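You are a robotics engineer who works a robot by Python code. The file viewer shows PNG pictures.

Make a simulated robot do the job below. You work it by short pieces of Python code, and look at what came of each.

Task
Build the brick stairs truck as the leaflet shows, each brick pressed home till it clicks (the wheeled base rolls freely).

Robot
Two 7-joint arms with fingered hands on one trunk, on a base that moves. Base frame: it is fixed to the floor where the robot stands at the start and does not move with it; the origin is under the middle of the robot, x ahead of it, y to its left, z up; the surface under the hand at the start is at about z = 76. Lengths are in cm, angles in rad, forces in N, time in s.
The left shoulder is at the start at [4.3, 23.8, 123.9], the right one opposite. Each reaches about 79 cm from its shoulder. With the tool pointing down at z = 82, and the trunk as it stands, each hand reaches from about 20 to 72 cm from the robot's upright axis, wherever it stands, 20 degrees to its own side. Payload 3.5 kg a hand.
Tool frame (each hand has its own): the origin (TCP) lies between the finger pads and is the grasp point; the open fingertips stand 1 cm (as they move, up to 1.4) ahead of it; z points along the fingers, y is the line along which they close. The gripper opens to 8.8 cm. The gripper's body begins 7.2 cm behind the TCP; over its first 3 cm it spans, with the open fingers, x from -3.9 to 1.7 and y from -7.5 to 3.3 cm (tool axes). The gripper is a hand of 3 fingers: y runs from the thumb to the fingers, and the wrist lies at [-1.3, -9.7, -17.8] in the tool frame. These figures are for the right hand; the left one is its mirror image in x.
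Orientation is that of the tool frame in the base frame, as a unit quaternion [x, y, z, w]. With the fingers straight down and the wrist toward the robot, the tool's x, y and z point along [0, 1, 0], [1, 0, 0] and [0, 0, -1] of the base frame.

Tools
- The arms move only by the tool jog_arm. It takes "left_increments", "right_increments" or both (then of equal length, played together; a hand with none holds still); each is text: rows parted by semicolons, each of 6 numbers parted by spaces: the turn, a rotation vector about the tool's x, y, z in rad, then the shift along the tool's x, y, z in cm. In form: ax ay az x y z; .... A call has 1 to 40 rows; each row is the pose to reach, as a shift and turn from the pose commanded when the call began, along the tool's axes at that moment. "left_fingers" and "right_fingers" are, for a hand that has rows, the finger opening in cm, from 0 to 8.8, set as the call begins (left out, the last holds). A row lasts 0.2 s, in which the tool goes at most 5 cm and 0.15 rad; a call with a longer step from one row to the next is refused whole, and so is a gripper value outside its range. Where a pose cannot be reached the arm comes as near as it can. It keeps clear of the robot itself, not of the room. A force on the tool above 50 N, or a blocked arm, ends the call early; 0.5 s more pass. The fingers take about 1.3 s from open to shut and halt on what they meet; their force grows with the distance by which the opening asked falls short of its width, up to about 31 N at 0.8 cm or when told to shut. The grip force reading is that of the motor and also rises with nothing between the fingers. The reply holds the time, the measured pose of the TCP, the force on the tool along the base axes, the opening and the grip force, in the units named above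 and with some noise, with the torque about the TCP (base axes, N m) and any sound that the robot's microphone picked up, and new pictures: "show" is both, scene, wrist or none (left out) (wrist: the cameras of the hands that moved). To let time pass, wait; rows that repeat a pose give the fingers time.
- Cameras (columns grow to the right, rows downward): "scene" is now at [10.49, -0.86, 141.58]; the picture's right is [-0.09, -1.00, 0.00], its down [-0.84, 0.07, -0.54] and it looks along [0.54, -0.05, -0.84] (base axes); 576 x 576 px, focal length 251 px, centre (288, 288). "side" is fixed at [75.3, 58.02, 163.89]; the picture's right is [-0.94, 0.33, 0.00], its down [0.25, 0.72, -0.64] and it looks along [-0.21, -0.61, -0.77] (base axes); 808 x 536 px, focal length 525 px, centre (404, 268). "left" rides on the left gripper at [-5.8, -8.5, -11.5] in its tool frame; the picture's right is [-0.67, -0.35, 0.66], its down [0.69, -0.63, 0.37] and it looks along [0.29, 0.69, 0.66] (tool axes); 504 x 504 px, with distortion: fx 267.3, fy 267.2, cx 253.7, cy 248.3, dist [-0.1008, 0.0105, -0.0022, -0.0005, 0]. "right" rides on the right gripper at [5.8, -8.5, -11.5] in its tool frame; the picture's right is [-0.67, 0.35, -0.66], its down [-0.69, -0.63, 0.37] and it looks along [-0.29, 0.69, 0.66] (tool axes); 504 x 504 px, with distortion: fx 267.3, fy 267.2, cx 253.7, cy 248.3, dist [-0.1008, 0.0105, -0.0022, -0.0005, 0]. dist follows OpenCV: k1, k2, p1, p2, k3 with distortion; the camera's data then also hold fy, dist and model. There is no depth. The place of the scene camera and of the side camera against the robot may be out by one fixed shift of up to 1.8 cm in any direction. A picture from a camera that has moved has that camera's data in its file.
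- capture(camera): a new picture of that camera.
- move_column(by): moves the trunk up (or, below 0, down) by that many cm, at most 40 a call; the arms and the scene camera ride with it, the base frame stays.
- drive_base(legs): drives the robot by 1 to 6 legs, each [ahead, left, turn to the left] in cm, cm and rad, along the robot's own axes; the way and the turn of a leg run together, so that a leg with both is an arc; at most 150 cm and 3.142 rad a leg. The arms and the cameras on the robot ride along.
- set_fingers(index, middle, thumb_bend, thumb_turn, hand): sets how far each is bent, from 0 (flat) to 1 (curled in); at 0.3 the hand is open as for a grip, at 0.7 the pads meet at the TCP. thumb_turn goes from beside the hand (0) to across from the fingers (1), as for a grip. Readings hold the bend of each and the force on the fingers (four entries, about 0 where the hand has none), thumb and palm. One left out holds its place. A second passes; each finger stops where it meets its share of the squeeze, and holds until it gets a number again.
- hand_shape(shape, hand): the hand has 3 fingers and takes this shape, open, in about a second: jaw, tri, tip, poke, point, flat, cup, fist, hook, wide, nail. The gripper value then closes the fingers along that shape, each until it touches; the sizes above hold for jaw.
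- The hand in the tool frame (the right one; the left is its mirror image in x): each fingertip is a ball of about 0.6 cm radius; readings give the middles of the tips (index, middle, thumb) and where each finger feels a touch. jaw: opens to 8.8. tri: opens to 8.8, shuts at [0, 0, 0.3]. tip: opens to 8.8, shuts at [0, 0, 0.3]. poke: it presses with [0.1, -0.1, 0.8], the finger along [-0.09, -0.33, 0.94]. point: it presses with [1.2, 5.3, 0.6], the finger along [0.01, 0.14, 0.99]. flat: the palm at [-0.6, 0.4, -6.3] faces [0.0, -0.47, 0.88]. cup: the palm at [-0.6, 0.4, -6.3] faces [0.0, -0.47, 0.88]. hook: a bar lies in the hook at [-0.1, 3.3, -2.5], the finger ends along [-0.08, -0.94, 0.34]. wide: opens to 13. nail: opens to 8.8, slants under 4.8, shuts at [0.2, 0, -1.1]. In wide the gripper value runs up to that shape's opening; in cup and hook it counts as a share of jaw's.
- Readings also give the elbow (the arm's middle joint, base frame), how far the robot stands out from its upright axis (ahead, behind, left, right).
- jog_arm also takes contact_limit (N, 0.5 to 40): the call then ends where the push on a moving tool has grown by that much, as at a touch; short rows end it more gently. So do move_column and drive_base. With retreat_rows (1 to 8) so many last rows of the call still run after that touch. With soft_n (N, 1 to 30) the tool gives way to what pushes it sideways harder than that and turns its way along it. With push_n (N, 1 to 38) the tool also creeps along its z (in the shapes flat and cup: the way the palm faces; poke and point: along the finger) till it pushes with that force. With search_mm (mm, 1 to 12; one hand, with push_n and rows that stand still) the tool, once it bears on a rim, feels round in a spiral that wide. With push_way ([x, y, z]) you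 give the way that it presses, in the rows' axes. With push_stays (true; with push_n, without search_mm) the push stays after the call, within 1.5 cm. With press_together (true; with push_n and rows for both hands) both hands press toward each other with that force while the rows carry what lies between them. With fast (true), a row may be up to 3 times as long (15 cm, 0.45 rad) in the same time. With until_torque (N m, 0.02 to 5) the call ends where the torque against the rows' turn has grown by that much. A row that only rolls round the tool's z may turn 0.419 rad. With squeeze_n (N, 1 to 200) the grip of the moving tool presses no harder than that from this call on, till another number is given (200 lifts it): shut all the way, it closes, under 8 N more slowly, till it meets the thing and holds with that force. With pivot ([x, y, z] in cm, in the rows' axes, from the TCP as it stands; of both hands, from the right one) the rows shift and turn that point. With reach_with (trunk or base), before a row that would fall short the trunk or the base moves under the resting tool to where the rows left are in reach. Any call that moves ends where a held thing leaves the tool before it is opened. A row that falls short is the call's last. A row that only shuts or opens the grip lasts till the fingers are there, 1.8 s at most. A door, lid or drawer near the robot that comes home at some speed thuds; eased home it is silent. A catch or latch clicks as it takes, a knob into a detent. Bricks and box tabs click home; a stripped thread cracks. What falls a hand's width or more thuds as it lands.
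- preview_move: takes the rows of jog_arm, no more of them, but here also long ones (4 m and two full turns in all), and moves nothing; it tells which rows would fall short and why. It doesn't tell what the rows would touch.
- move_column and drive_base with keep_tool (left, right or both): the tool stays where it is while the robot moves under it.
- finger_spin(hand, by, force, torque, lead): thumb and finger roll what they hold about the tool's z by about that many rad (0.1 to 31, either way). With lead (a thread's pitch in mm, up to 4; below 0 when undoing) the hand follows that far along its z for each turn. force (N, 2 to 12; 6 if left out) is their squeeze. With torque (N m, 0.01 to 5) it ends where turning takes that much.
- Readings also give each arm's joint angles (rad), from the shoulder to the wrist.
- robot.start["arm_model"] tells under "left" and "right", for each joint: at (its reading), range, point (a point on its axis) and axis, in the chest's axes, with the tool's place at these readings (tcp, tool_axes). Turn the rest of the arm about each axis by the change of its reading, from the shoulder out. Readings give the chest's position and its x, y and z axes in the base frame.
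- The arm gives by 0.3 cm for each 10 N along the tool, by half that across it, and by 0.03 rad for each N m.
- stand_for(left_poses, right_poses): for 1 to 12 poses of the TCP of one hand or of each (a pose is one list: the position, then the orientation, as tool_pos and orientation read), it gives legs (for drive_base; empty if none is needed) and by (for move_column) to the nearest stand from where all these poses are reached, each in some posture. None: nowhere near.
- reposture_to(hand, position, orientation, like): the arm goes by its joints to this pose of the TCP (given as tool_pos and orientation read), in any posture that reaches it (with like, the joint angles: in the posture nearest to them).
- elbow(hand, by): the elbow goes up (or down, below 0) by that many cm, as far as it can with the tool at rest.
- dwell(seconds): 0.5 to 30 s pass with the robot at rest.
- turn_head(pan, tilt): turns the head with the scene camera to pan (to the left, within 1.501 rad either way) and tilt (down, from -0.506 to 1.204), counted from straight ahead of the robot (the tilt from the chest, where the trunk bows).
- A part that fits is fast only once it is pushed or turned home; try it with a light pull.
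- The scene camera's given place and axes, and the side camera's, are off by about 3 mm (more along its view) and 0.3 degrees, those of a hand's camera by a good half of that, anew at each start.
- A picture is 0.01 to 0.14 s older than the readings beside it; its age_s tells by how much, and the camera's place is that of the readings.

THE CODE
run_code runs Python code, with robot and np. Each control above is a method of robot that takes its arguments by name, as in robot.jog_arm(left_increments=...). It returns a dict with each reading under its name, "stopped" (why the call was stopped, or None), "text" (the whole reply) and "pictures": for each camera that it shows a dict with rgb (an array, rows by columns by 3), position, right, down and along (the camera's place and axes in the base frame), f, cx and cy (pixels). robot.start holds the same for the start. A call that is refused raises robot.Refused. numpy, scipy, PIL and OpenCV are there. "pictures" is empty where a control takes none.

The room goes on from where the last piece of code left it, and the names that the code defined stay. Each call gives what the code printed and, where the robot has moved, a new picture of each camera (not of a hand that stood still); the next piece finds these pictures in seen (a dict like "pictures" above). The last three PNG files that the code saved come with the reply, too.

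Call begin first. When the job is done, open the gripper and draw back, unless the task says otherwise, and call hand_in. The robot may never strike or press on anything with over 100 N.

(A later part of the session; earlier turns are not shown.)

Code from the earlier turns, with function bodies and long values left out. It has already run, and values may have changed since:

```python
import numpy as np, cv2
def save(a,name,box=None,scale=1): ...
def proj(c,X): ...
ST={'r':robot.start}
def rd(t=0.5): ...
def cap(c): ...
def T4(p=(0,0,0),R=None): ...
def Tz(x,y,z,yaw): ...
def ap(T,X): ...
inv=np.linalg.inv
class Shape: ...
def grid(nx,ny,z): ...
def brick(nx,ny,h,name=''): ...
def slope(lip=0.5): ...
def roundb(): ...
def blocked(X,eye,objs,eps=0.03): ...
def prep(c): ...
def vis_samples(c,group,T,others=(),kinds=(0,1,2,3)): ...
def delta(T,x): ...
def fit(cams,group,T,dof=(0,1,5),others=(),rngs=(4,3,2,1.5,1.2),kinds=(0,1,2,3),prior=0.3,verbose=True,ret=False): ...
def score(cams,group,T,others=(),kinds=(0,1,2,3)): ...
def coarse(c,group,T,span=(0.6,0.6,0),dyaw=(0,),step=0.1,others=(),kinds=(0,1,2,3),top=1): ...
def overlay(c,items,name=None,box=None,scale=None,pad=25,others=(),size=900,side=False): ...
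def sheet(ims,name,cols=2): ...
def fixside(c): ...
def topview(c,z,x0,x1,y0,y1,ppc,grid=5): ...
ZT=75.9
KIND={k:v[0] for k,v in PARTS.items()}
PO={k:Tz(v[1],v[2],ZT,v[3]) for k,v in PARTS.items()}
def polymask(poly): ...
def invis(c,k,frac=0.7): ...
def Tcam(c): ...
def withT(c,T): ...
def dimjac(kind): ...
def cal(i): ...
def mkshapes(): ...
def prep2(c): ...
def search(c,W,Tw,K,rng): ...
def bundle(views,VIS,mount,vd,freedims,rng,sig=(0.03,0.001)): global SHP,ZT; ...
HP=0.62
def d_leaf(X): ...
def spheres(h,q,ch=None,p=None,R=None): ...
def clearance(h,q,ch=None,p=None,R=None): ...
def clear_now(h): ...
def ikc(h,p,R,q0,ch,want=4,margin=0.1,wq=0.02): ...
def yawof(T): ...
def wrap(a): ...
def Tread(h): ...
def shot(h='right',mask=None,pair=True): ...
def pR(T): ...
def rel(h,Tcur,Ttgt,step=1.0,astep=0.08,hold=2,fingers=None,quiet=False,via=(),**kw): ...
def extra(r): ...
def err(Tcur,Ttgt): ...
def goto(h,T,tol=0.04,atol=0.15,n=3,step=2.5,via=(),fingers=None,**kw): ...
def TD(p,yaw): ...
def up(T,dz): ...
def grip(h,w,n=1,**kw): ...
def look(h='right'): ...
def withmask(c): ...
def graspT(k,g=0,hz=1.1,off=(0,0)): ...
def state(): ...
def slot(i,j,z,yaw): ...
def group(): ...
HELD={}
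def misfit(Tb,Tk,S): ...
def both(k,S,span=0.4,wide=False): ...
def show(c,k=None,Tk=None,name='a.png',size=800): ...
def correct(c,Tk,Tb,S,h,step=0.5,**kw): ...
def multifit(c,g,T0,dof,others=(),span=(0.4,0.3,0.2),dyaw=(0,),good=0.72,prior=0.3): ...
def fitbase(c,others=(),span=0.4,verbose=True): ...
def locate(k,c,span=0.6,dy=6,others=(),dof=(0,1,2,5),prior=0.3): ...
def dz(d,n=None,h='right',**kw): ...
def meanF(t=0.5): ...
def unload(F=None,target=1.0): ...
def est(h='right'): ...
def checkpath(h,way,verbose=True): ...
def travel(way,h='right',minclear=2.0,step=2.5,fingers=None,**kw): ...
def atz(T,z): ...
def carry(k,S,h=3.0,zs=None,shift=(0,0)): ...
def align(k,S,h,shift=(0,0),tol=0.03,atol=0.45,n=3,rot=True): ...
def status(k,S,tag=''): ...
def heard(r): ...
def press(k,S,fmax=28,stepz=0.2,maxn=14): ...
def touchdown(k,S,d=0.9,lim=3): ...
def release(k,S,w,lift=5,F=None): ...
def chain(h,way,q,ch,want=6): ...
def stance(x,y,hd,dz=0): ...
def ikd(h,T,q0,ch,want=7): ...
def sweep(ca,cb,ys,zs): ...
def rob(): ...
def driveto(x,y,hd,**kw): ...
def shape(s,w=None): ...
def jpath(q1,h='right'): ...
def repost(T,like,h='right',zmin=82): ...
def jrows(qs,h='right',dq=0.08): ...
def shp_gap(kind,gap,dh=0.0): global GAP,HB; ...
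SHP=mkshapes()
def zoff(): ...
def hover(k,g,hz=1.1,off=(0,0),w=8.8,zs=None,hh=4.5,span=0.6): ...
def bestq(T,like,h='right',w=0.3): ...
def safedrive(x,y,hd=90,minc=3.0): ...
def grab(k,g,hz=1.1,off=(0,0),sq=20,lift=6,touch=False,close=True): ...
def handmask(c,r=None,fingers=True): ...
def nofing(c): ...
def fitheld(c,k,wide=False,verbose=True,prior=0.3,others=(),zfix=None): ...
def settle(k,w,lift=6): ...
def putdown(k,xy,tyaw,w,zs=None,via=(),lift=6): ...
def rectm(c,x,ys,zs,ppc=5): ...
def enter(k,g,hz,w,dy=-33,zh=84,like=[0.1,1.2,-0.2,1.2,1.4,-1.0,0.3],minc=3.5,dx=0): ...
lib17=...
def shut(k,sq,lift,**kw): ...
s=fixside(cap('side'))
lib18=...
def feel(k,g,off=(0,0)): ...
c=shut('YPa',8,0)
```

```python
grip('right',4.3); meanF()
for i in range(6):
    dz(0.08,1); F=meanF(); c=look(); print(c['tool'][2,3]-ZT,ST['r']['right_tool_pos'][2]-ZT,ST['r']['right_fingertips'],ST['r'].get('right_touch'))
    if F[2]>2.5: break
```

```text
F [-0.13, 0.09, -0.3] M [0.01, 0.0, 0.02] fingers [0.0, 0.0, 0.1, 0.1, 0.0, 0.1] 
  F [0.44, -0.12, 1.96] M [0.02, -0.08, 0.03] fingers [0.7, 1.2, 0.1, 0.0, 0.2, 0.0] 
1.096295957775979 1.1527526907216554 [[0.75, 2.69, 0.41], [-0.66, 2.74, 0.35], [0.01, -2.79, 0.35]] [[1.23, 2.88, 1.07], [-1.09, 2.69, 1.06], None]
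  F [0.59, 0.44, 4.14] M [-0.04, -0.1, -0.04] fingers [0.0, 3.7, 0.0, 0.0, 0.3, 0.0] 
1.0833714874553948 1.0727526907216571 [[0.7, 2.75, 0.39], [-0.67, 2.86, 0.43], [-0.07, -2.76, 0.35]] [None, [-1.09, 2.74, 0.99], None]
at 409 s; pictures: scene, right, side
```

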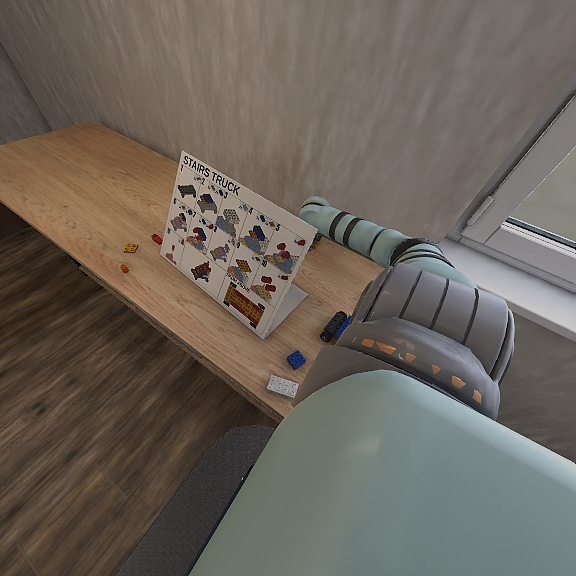

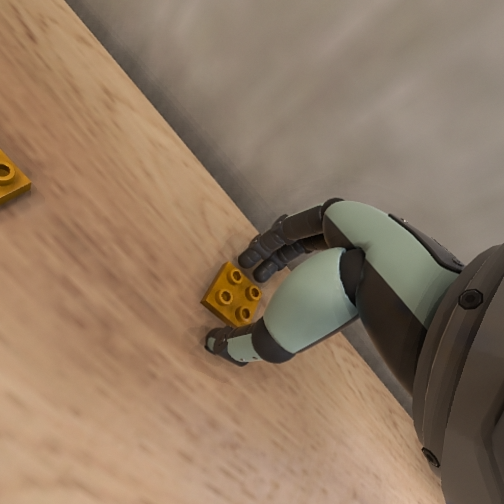

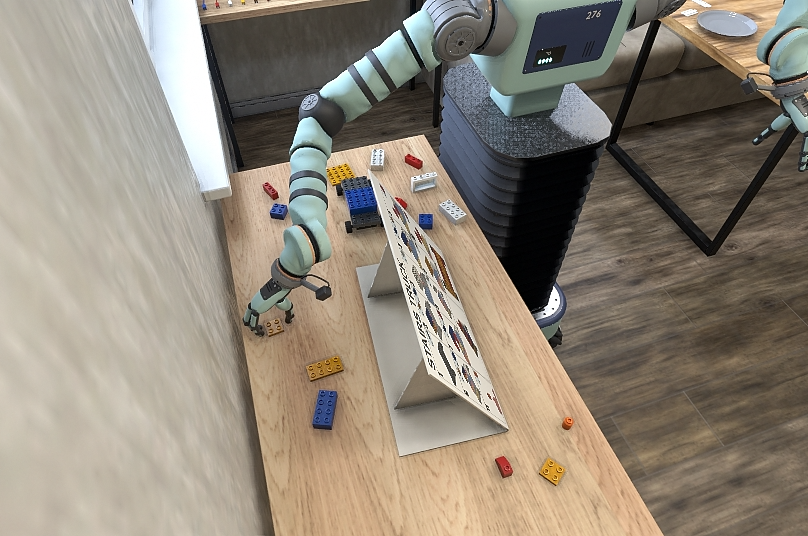

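```python
grip('right',3.3); meanF(); print(ST['r']['right_width'],ST['r']['right_fingertips'],ST['r'].get('right_touch'))
for i in range(3):
    if ST['r']['right_mean force'][2]>1.5: break
    dz(0.06,1); meanF(); print(ST['r']['right_width'],ST['r']['right_fingertips'],ST['r'].get('right_touch'))
c=look(); ST['zin']=(c['tool'][2,3]+ST['r']['right_tool_pos'][2])/2-ZT; print(ST['zin'])
c=shut('YPa',8,0)
overlay(c,[(SHP['p22'],PO['YPa'])],'a.png',size=500,pad=25,side=True)
```

```text
F [0.69, -0.03, 3.18] M [0.0, -0.05, 0.04] fingers [1.1, 2.2, 0.0, 0.0, 1.7, 0.0] 
3.21 [[0.68, 2.12, 0.27], [-0.68, 2.1, 0.26], [0.03, -2.07, 0.2]] [[0.88, 1.93, 0.69], [-0.99, 1.86, 0.81], [0.15, -1.9, 0.59]]
1.135479571602204
grip 0 2.75 [3.7, 3.8, 0.0, 0.0, 7.3, 0.0] [[0.79, 1.6, 0.38], [-0.85, 1.67, 0.43], [-0.01, -1.66, 0.27]] [0.37, 0.6, 4.21] [[0.83, 1.99, 0.31], [-0.78, 1.95, 0.26], [0.0, -1.98, 0.24]]
YPa p=[81.716 -4.795 75.847] yaw=5.50 pitch=0.00 roll=0.00 q 0.86 moved [ 0.425 -0.166  0.   ] -1.79
  in tool [ 0.013 -0.001  1.135]
at 412 s; pictures: scene, right, side, a.png
```

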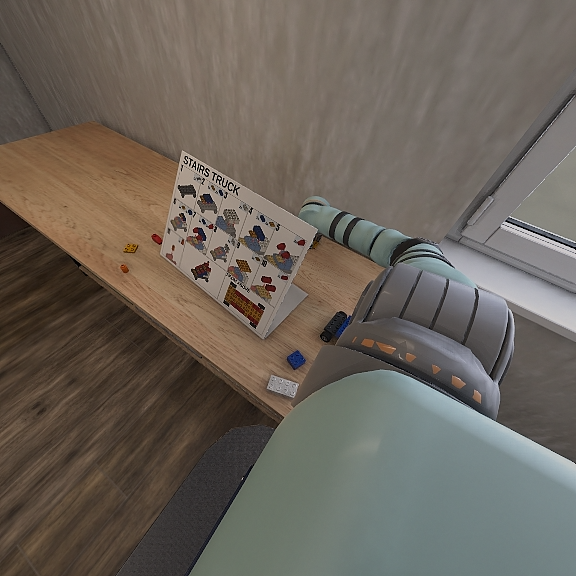

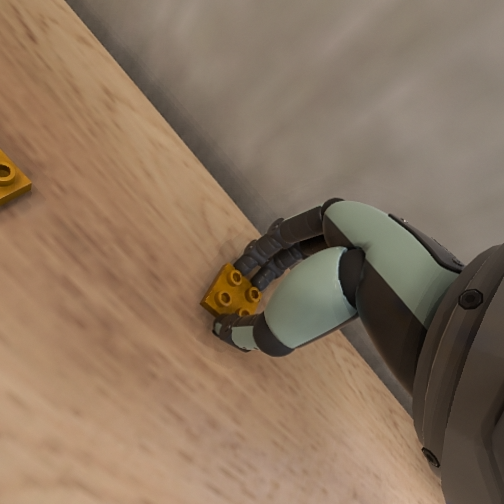

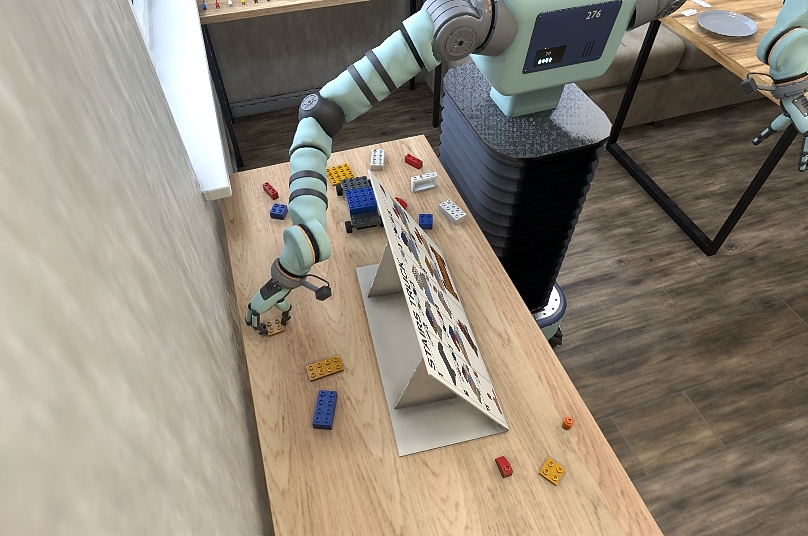

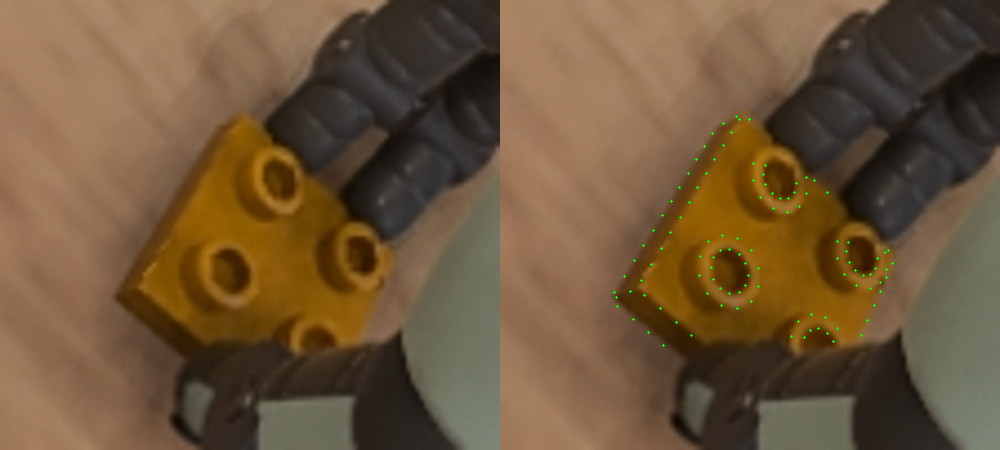

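```python
dz(-0.8,8); meanF(); c=look(); Tk=fitheld(c,'YPa',wide=True); print(Tk[2,3]-ZT,ST['r'].get('right_touch'),ST['r']['right_width'])
if Tk[2,3]-ZT>0.4 and ST['r']['right_finger forces'][4]>4:
    dz(-6,8); meanF(); c=look(); Tk=fitheld(c,'YPa'); print(ST['r'].get('right_touch'))
    for hp in (0.5,0.56,0.62,0.68):
        T_,q=multifit(nofing(c),brick(2,2,hp),Tk@T4((0,0,HP-hp)),range(6),span=(0.1,0.1,0.1),good=0); print(hp,round(q,2),(inv(c['tool'])@T_)[:3,3])
overlay(c,[(SHP['p22'],Tk)],'a.png',size=500,pad=25,side=True)
```

```text
F [0.11, 0.57, 0.95] M [0.0, 0.0, 0.0] fingers [0.4, 1.4, 0.0, 0.0, 2.1, 0.0] 
held YPa in tool [-0.058 -0.126  1.914] up [ 0.007 -0.004 -1.   ] change [-0.124 -0.068 -0.779] [-0.4  -0.36  1.9 ] q 0.81
-0.05532429625323232 [[0.81, 0.92, 0.56], [-0.73, 1.12, 0.62], [-0.17, -1.21, 0.77]] 1.98
at 415 s; pictures: scene, right, side, a.png
```

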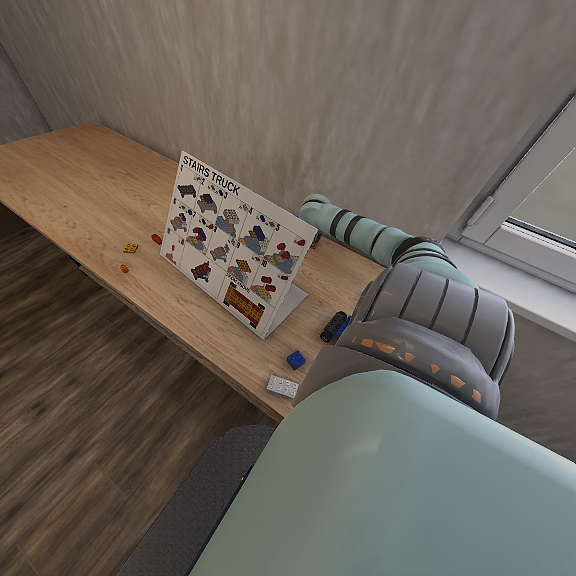

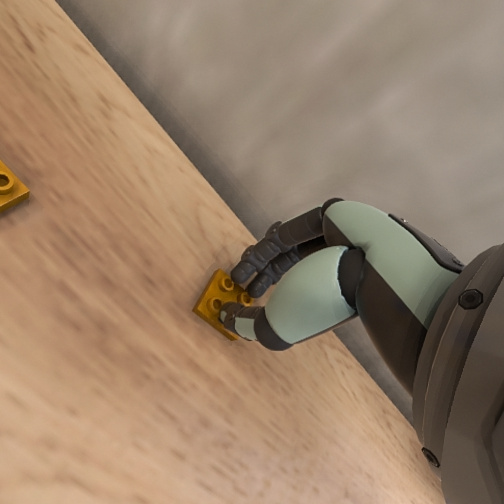

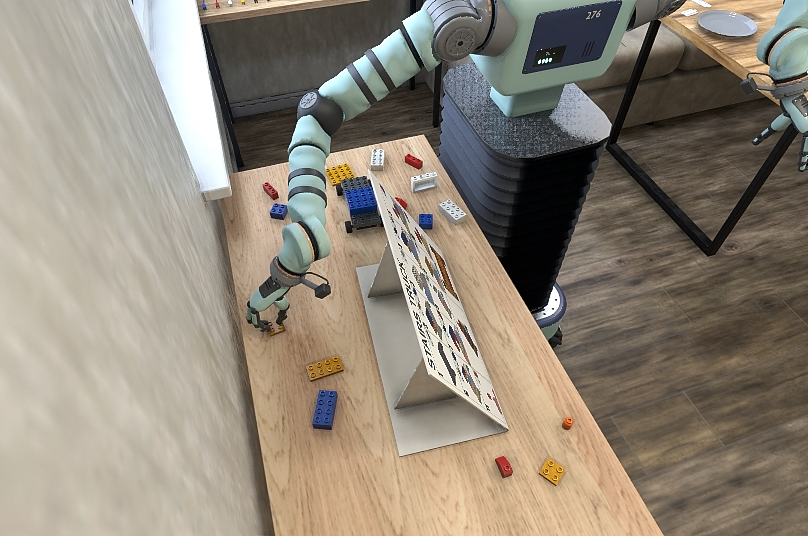

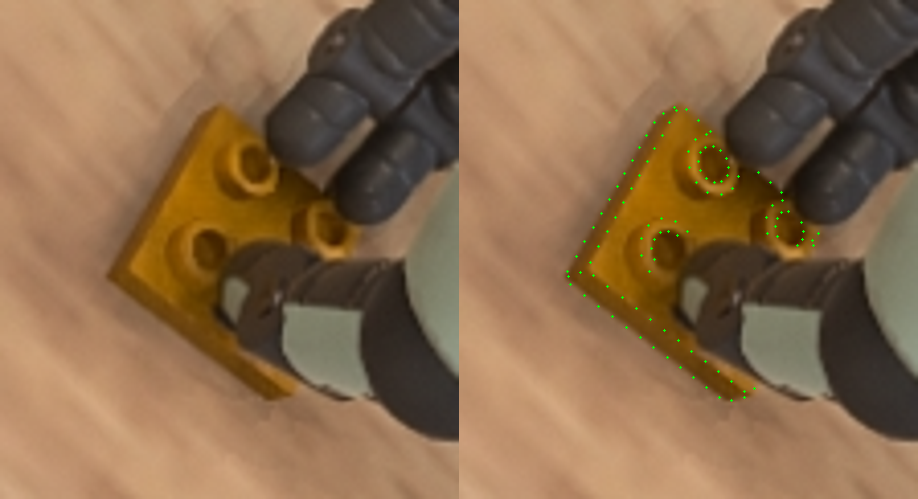

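```python
grip('right',4.3); dz(-3,4)
shape('nail',4.3); r=rd(0.5); print(r['right_width'],r['right_fingertips'])
c=look(); locate('YPa',nofing(c),dof=(0,1,5))
s=fixside(cap('side')); save(s['rgb'],'a.png',(230,270,320,350),10)
overlay(c,[(SHP['p22'],PO['YPa'])],'b.png',size=600,pad=60)
```

```text
4.34 [[0.01, 2.83, -1.13], [-0.83, -0.18, -3.89], [0.02, -2.84, -1.11]]
YPa p=[81.354 -4.825 75.847] yaw=7.61 pitch=0.00 roll=0.00 q 0.88 moved [-0.362 -0.03   0.   ] 2.11
at 420 s; pictures: scene, right, side, a.png, b.png
```

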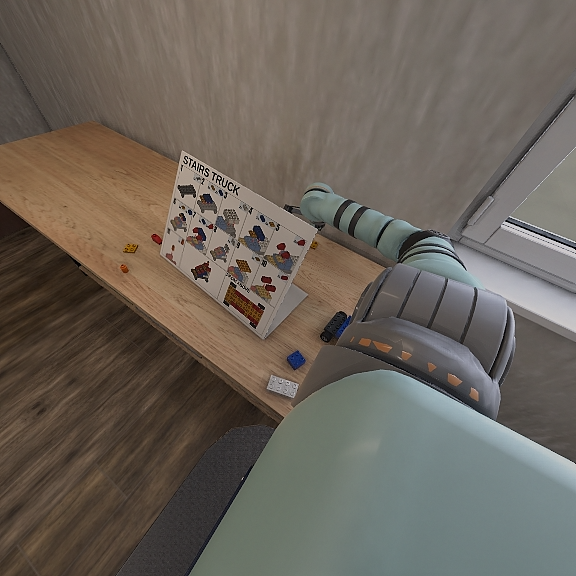

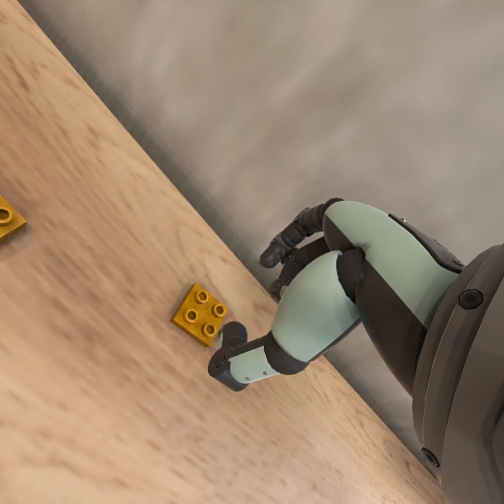

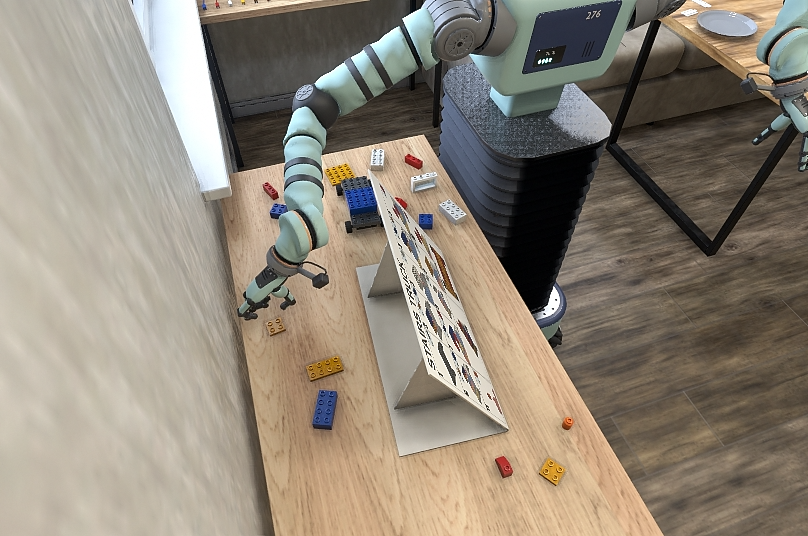

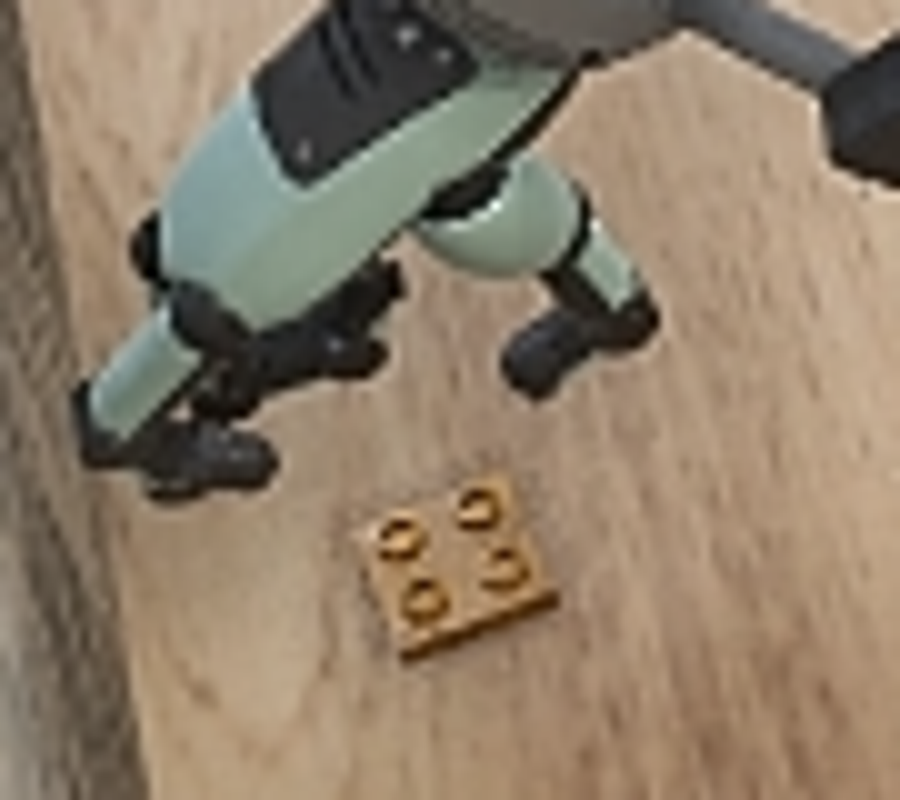

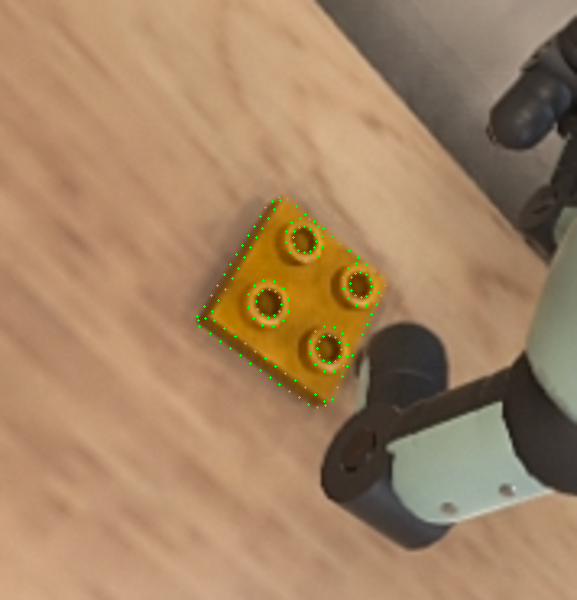

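```python
lib19=r'''
_hm=handmask
def handmask(c,r=None,fingers=True):
    r=r or c['r']
    if r['right_shape']!='nail' or r['right_fingertips'][2][2]>-0.5: return _hm(c,r,fingers)
    tips=np.array(r['right_fingertips']); m=np.zeros((504,504),np.uint8); uv=proj(c,ap(c['tool'],tips)); I=lambda p:tuple(int(round(v)) for v in p)
    def cap_(a,b,ra,rb):
        for t in np.linspace(0,1,14): cv2.circle(m,I(np.array(a)*(1-t)+np.array(b)*t),int(ra*(1-t)+rb*t),1,-1)
    K=uv[2]+[-7,33]; cap_(uv[2],K,15,20); cap_(K,(285,350),21,24); cap_((300,320),(330,285),31,41)
    if fingers: cap_(uv[0],(332,212),13,19)
    cv2.fillPoly(m,[np.array([(322,200),(330,195),(380,203),(470,260),(504,238),(504,504),(440,504),(408,440),(410,395),(355,322),(320,240)],np.int32)],1)
    return m>0
def nailpick(k,g,sq=5,off=(0.05,0),push=3):
    grab(k,g,hz=0.0,off=off,close=False)
    r=dz(1.2,16,contact_limit=2.5); meanF()
    r=grip('right',ST['r']['right_width'],3,push_n=push); meanF(); print(ST['r']['right_fingertips'],ST['r'].get('right_touch'),ST['r']['right_tool_pos'][2]-ZT)
    r=grip('right',0,1,squeeze_n=sq,push_n=push)
    for i in range(6):
        r=rd(0.5)
        if r['right_finger forces'][4]>0.7*sq: break
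    print('grip',i,r['right_width'],r['right_finger forces'],r.get('right_touch'),r['right_mean force'],r['right_fingertips'])
    c=look(); locate(k,nofing(c),span=0.4,dy=6); HELD[k]=inv(c['tool'])@PO[k]; print('  in tool',HELD[k][:3,3])
    dz(-0.8,4); meanF(); c=look(); Tk=fitheld(c,k,wide=True); print('lifted %.2f'%(Tk[2,3]-ZT),ST['r'].get('right_touch'),ST['r']['right_width'])
    overlay(c,[(SHP[KIND[k]],Tk)],'a.png',size=500,pad=25,side=True)
    return Tk[2,3]-ZT>0.35
'''
open('lib19.py','w').write(lib19); exec(lib19)
ok=nailpick('YPa',0)
```

```text
YPa p=[81.354 -4.825 75.847] yaw=7.63 pitch=0.00 roll=0.00 q 0.85 moved [0. 0. 0.] 0.02
YPa p=[81.434 -4.754 75.847] yaw=7.56 pitch=0.00 roll=0.00 q 0.84 moved [0.08  0.071 0.   ] -0.07
YPa p=[81.221 -4.767 75.847] yaw=7.35 pitch=0.00 roll=0.00 q 0.84 moved [-0.213 -0.013  0.   ] -0.21
YPa p=[81.449 -4.707 75.847] yaw=7.53 pitch=0.00 roll=0.00 q 0.85 moved [0.227 0.061 0.   ] 0.18
z samples [76.1  76.13 76.12 76.28 76.17 76.18] tcp above table 0.32 off (array([ 0.004, -0.059,  0.034]), array([ 0.326, -0.111,  0.441]))
  >> ["stopped in row 12 (right hand): the force on the tool changed by as much as was asked; the commanded pose now lies on the row's line, as far along as the tool got"]
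  F [0.34, 0.67, 2.13] M [0.06, -0.06, 0.0] fingers [2.2, 0.1, 0.0, 0.0, 0.0, 0.0] 
  F [0.07, -0.04, 3.51] M [0.03, -0.01, 0.01] fingers [1.6, 0.0, 0.1, 0.1, 1.9, 0.0] 
[[-0.01, 2.79, -1.08], [-0.83, -0.18, -3.89], [0.02, -2.84, -1.11]] [[0.32, 2.57, -0.37], None, [-0.22, -2.42, -0.42]] -0.3872473092783508
grip 1 2.62 [8.1, 0.1, 0.1, 0.0, 7.4, 0.0] [[0.18, 1.16, -0.85], None, [-0.03, -1.9, -0.99]] [-0.4, 0.07, 2.9] [[0.2, 1.63, -0.99], [-0.76, -0.25, -4.36], [0.11, -2.39, -1.09]]
YPa p=[80.783 -4.674 75.984] yaw=13.60 pitch=0.00 roll=0.00 q 0.36 moved [-0.666  0.033  0.136] 6.07
  in tool [ 0.107 -0.468 -0.492]
  F [0.03, -0.1, 0.14] M [-0.01, 0.0, 0.01] fingers [5.2, 0.0, 0.0, 0.0, 5.3, 0.1] 
held YPa in tool [-0.071 -0.327 -0.071] up [ 0.051 -0.091 -0.995] change [ 0.119 -0.196 -0.42 ] [-3.62 -4.92 -5.6 ] q 0.86
lifted 0.30 [[0.0, 1.16, -0.75], None, [0.02, -1.93, -0.58]] 2.61
at 433 s; pictures: scene, right, side, a.png
```

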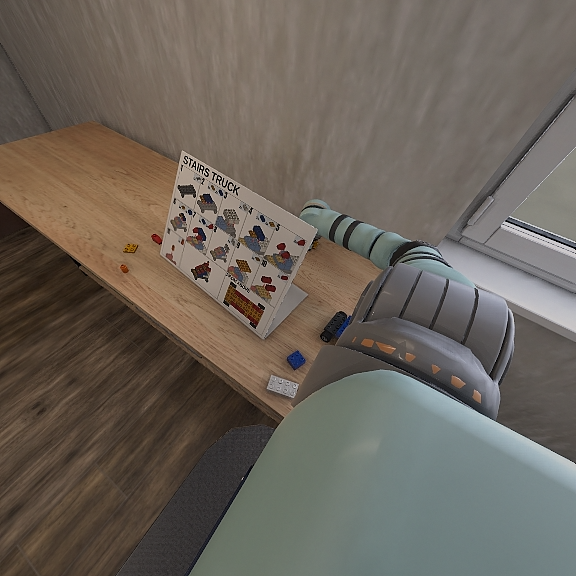

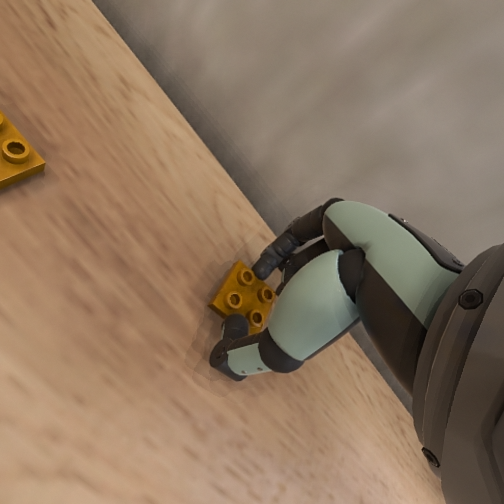

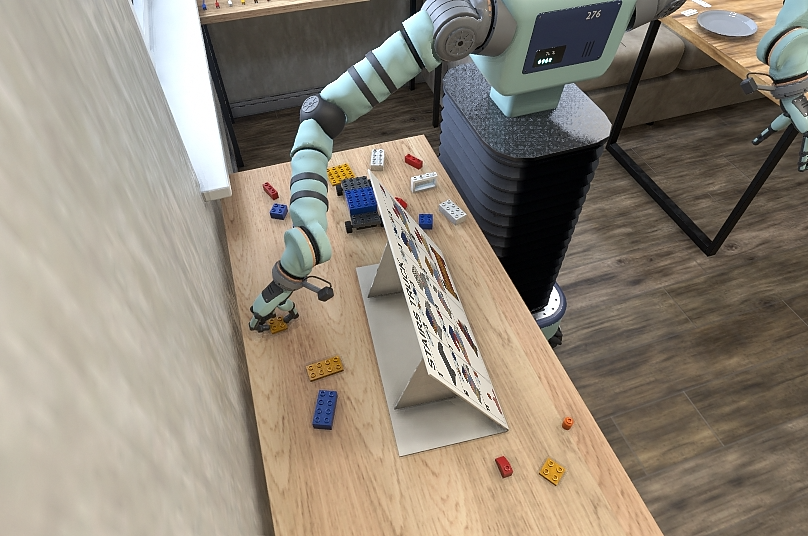

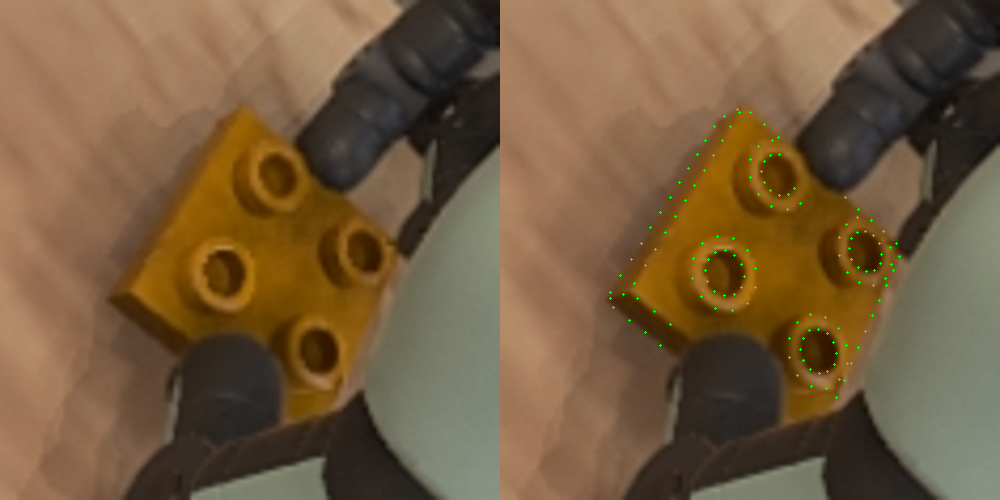

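```python
dz(-3,4); meanF(); c=look(); Tk=fitheld(c,'YPa',wide=True); print(ST['r'].get('right_touch'),ST['r']['right_fingertips'])
dz(-4,5); meanF(1.5); c=look(); Tk=fitheld(c,'YPa',wide=True); print(ST['r'].get('right_touch'))
for hp in (0.44,0.5,0.56,0.62,0.68):
    T_,q=multifit(nofing(c),brick(2,2,hp),Tk@T4((0,0,HP-hp)),range(6),span=(0.1,0.1,0.1),good=0); print(hp,round(q,2),(inv(c['tool'])@T_)[:3,3])
overlay(c,[(SHP['p22'],Tk)],'a.png',size=500,pad=25,side=True)
```

```text
F [0.29, 0.33, 0.23] M [-0.02, 0.01, -0.03] fingers [6.1, 0.0, 0.0, 0.0, 6.4, 0.0] 
held YPa in tool [-0.177 -0.322 -0.074] up [ 0.108 -0.085 -0.991] change [ 0.004 -0.106 -0.003] [-3.23  0.47  3.17] q 0.82
[[-0.03, 1.23, -0.64], None, [-0.27, -1.89, -0.57]] [[0.2, 1.63, -0.99], [-0.76, -0.25, -4.75], [-0.16, -2.38, -1.17]]
  F [-0.3, 0.14, 0.25] M [0.0, -0.03, -0.04] fingers [5.3, 0.0, 0.0, 0.0, 5.3, 0.0] 
held YPa in tool [-0.11  -0.343 -0.078] up [ 0.122 -0.093 -0.988] change [-0.016  0.067  0.013] [-0.84 -0.4  -1.6 ] q 0.81
[[-0.07, 1.22, -0.58], None, [-0.13, -1.86, -0.46]]
0.44 0.8 [-0.029 -0.446 -0.347]
0.5 0.81 [-0.05  -0.423 -0.267]
0.56 0.81 [-0.082 -0.381 -0.172]
0.62 0.81 [-0.11  -0.343 -0.079]
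0.68 0.78 [-0.138 -0.312  0.009]
at 437 s; pictures: scene, right, side, a.png
```

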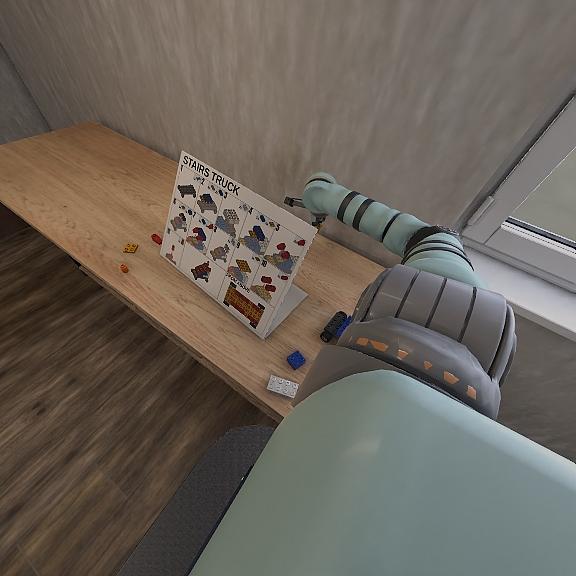

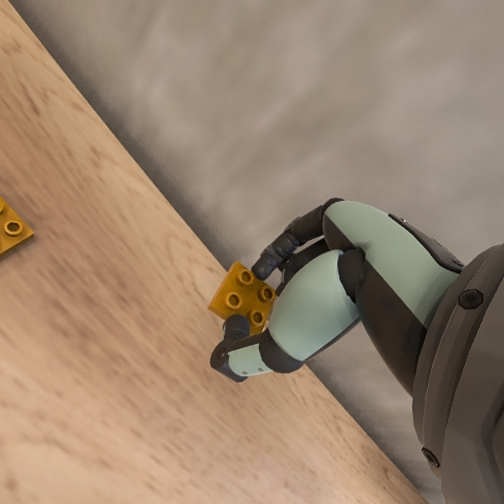

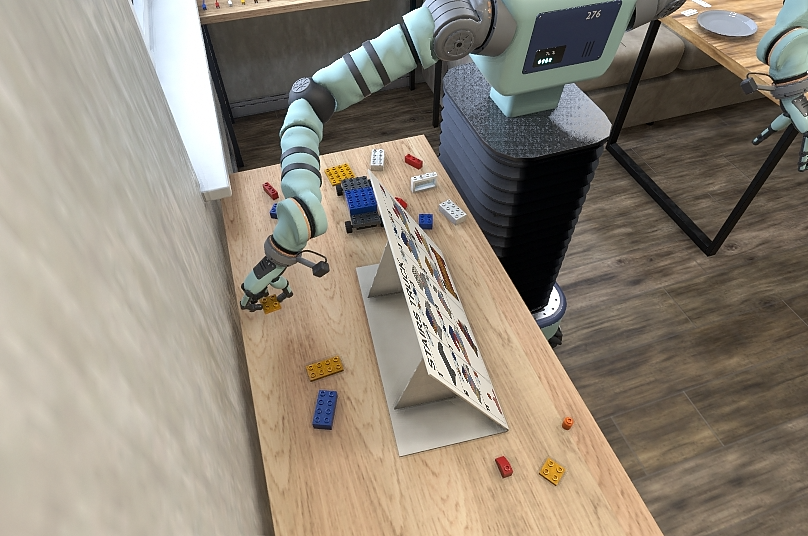

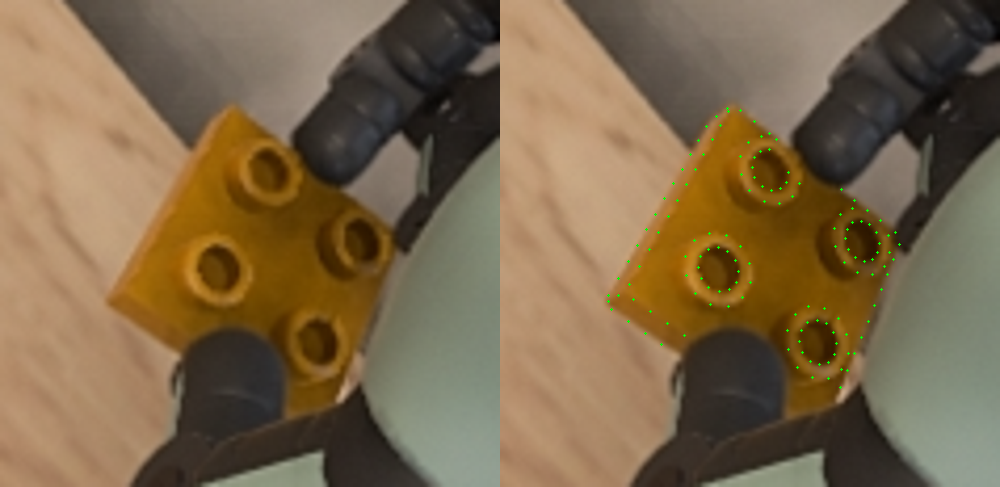

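```python
def putflat(k,xy,tyaw,w,zs,via=(),lift=6,h0=1.5):
    H=HELD[k]; Tt=TD((xy[0],xy[1],ZT+max(H[2,3],0)),tyaw); T0=est()
    travel([atz(T0,zs)]+list(via)+[atz(Tt,zs),up(Tt,h0)])
    c=look(); fitheld(c,k,wide=True)
    r=dz(h0+1.0,20,contact_limit=2.0); meanF()
    c=look(); Tk=fitheld(c,k,wide=True); print('   bottom z',Tk[2,3]-ZT); assert Tk[2,3]<ZT+0.35
    PO[k]=Tz(Tk[0,3],Tk[1,3],ZT,yawof(Tk))
    grip('right',w); dz(-lift,int(lift)); c=look(); locate(k,c,span=0.6,dy=6,dof=(0,1,5)); overlay(c,[(SHP[KIND[k]],PO[k])],'h.png',size=400,pad=40)
safedrive(11.3,-60)
travel([TD((70,-35,83.5),10)])
safedrive(11.3,-75)
c=look(); fitheld(c,'YPa',wide=True)
putflat('YPa',(69,-50),10,4.3,83.5)
```

```text
drive clear leaflet 5.8 wall 2.8
robot [10.57, -60.3, 1.569] R [81.22, -27.75, 83.23] L [-22.86, -20.03, 97.0] None []
path: leaflet 14.0 wall 6.5 table 15.9 ikerr 0.00 q [-0.51  1.07  0.34  2.04  1.   -1.75  2.12]
travel -> [70.09, -34.94, 83.53] F [0.1, -1.1, -0.6] q [-0.52  1.08  0.35  2.05  1.01 -1.75  2.12] clear [14.9, 18.0, 13.9, 16.3] 
drive clear leaflet 15.1 wall 13.5
robot [11.56, -75.02, 1.569] R [70.69, -49.51, 83.54] L [-22.36, -34.65, 96.89] None []
held YPa in tool [-0.163 -0.375 -0.094] up [ 0.182 -0.1   -0.978] change [-0.033 -0.053  0.012] [-3.51 -0.28  1.32] q 0.80
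path: leaflet 29.2 wall 13.4 table 9.9 ikerr 0.00 q [-0.46  1.03  0.13  1.97  0.82 -1.63  2.18]
travel -> [68.95, -50.03, 77.27] F [0.8, 0.1, 0.0] q [-0.46  0.98  0.17  1.98  0.8  -1.65  2.13] clear [30.3, 18.0, 15.1, 10.0] 
held YPa in tool [-0.22  -0.308  0.012] up [ 0.203 -0.115 -0.972] change [ 0.053 -0.04  -0.121] [-1.27 -0.78  0.05] q 0.68
  >> ["stopped in row 13 (right hand): the force on the tool changed by as much as was asked; the commanded pose now lies on the row's line, as far along as the tool got"]
  F [-0.54, 0.38, 0.33] M [-0.01, -0.01, 0.02] fingers [4.7, 0.0, 0.0, 0.1, 5.3, 0.1] 
held YPa in tool [-0.162 -0.272  0.033] up [ 0.013 -0.096 -0.995] change [ 0.037  0.059 -0.013] [11.03  0.49 -0.49] q 0.80
   bottom z 0.04268227625233578
YPa p=[ 68.606 -50.143  75.847] yaw=14.27 pitch=0.00 roll=0.00 q 0.83 moved [-0.07   0.096  0.   ] 0.25
at 452 s; pictures: scene, right, left, side, h.png
```

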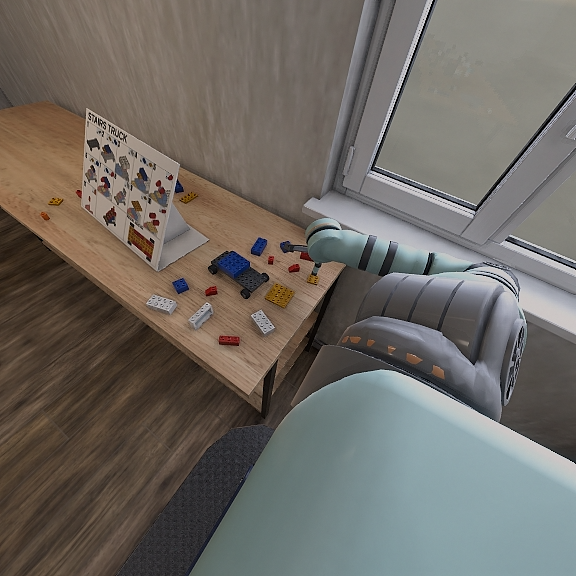

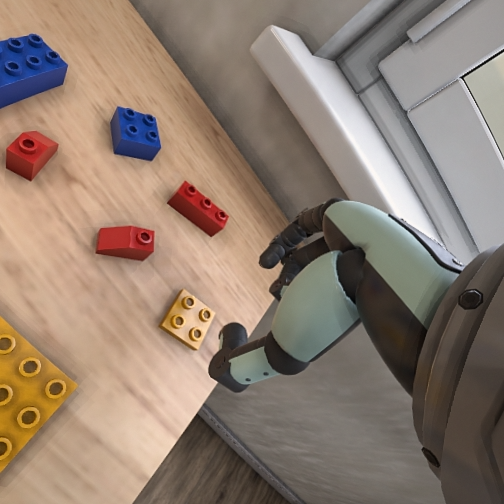

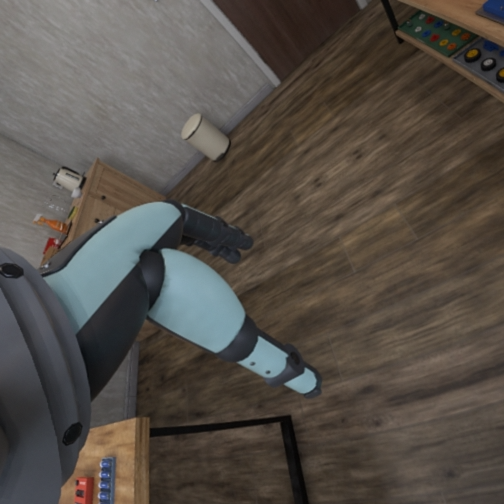

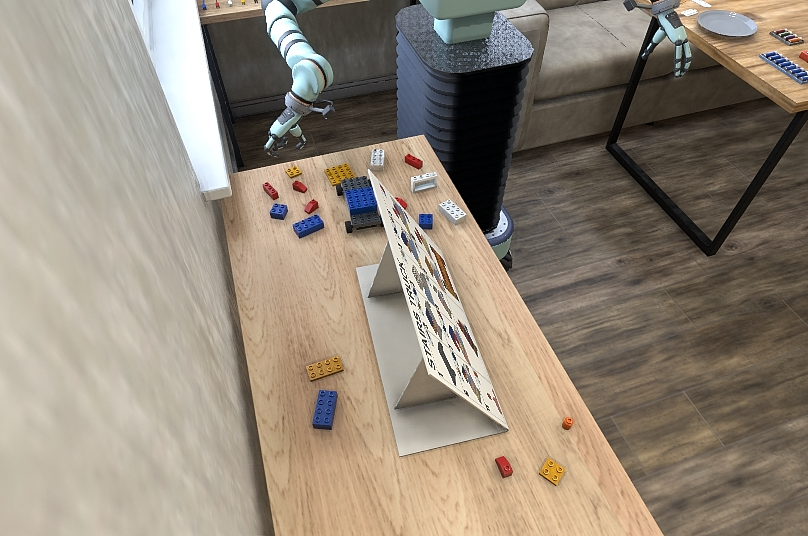

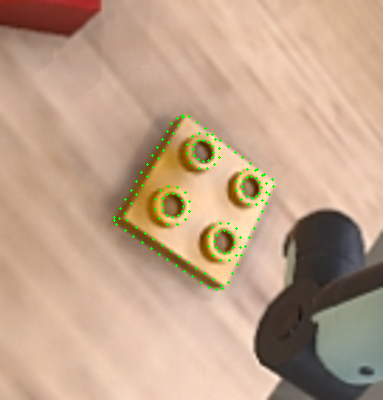

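```python
for w in (5.0,5.6,6.2,6.8,7.4):
    grip('right',w); r=rd(0.5); print('nail',w,r['right_width'],r['right_fingertips'],r['right_bend'])
shape('tri',7.4)
c=hover('YP44',0,hz=0.6,w=7.4,zs=85,hh=4)
grab('YP44',0,hz=1.0,close=False)
for i in range(10):
    dz(0.08,1); r=rd(0.5); print(np.round(r['right_tool_pos'][2]-ZT,2),r['right_mean force'],r['right_finger forces'],r['right_fingertips'],r.get('right_touch'))
    if r['right_mean force'][2]>6: break
```

```text
nail 5.0 4.97 [[0.02, 2.95, -0.94], [-0.75, -0.35, -4.02], [-0.03, -3.04, -0.9]] [0.54, 0.93, 0.38, 1.0]
nail 5.6 5.62 [[-0.03, 3.4, -0.64], [-0.75, -0.35, -4.02], [-0.05, -3.45, -0.72]] [0.48, 0.93, 0.38, 1.0]
nail 6.2 6.19 [[-0.03, 3.73, -0.17], [-0.75, -0.35, -4.02], [0.07, -3.74, -0.33]] [0.44, 0.93, 0.38, 1.0]
nail 6.8 6.74 [[-0.02, 3.93, 0.09], [-0.75, -0.35, -4.02], [-0.06, -4.1, -0.05]] [0.4, 0.93, 0.38, 1.0]
nail 7.4 7.63 [[0.0, 4.29, 0.43], [-0.75, -0.35, -4.02], [-0.11, -4.36, 0.35]] [0.35, 0.93, 0.36, 0.99]
path: leaflet 24.3 wall 15.0 table 13.3 ikerr 0.00 q [-0.15  0.91 -0.07  2.19  1.12 -2.38  2.72]
travel -> [57.55, -44.93, 80.79] F [0.3, 0.0, 0.0] q [-0.13  0.99 -0.11  2.2   1.19 -2.37  2.8 ] clear [23.8, 18.0, 23.4, 13.7] 
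YP44 p=[ 57.545 -45.313  75.847] yaw=5.52 pitch=0.00 roll=0.00 q 0.79 moved [-0.111  0.008  0.   ] 0.18
YP44 p=[ 57.545 -45.313  75.847] yaw=5.51 pitch=0.00 roll=0.00 q 0.80 moved [-0.     0.001  0.   ] -0.01
YP44 p=[ 57.548 -45.302  75.847] yaw=5.32 pitch=0.00 roll=0.00 q 0.74 moved [0.003 0.011 0.   ] -0.20
YP44 p=[ 57.506 -45.355  75.847] yaw=5.33 pitch=0.00 roll=0.00 q 0.57 moved [-0.042 -0.053  0.   ] 0.02
YP44 p=[ 57.57  -45.353  75.847] yaw=5.28 pitch=0.00 roll=0.00 q 0.56 moved [0.064 0.002 0.   ] -0.05
z samples [77.01 77.23 77.11 77.2  77.17 77.2 ] tcp above table 1.31 off (array([0.068, 0.035, 0.044]), array([ 0.16 , -0.074, -0.079]))
1.23 [0.34, 0.23, 0.13] [0.0, 0.0, 0.0, 0.0, 0.1, 0.0] [[0.7, 4.34, 0.39], [-0.74, 4.37, 0.32], [0.09, -4.36, 0.25]] None
1.2 [0.24, 0.07, 0.01] [0.0, 0.1, 0.1, 0.0, 0.0, 0.1] [[0.7, 4.34, 0.39], [-0.74, 4.37, 0.32], [0.09, -4.36, 0.25]] None
1.08 [-0.52, 0.02, 2.9] [0.0, 2.7, 0.1, 0.0, 0.0, 0.1] [[0.7, 4.34, 0.39], [-0.74, 4.37, 0.32], [0.09, -4.36, 0.25]] [None, [-0.97, 4.4, 1.0], None]
1.11 [-0.44, 0.33, 3.48] [0.1, 3.8, 0.1, 0.0, 0.0, 0.0] [[0.7, 4.34, 0.39], [-0.75, 4.28, 0.38], [0.09, -4.36, 0.25]] [None, [-1.06, 4.41, 1.01], None]
1.07 [-0.67, 0.66, 4.71] [0.0, 4.6, 0.1, 0.0, 0.1, 0.0] [[0.7, 4.34, 0.39], [-0.81, 4.3, 0.2], [0.09, -4.36, 0.25]] [None, [-0.88, 4.34, 1.01], None]
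1.06 [-2.17, 0.06, 8.06] [0.0, 7.9, 0.0, 0.0, 0.4, 0.0] [[0.7, 4.34, 0.39], [-0.81, 4.3, 0.2], [0.09, -4.36, 0.25]] [None, [-0.89, 4.4, 1.05], [-0.01, -4.34, 0.93]]
at 474 s; pictures: scene, right, side, h.png
```

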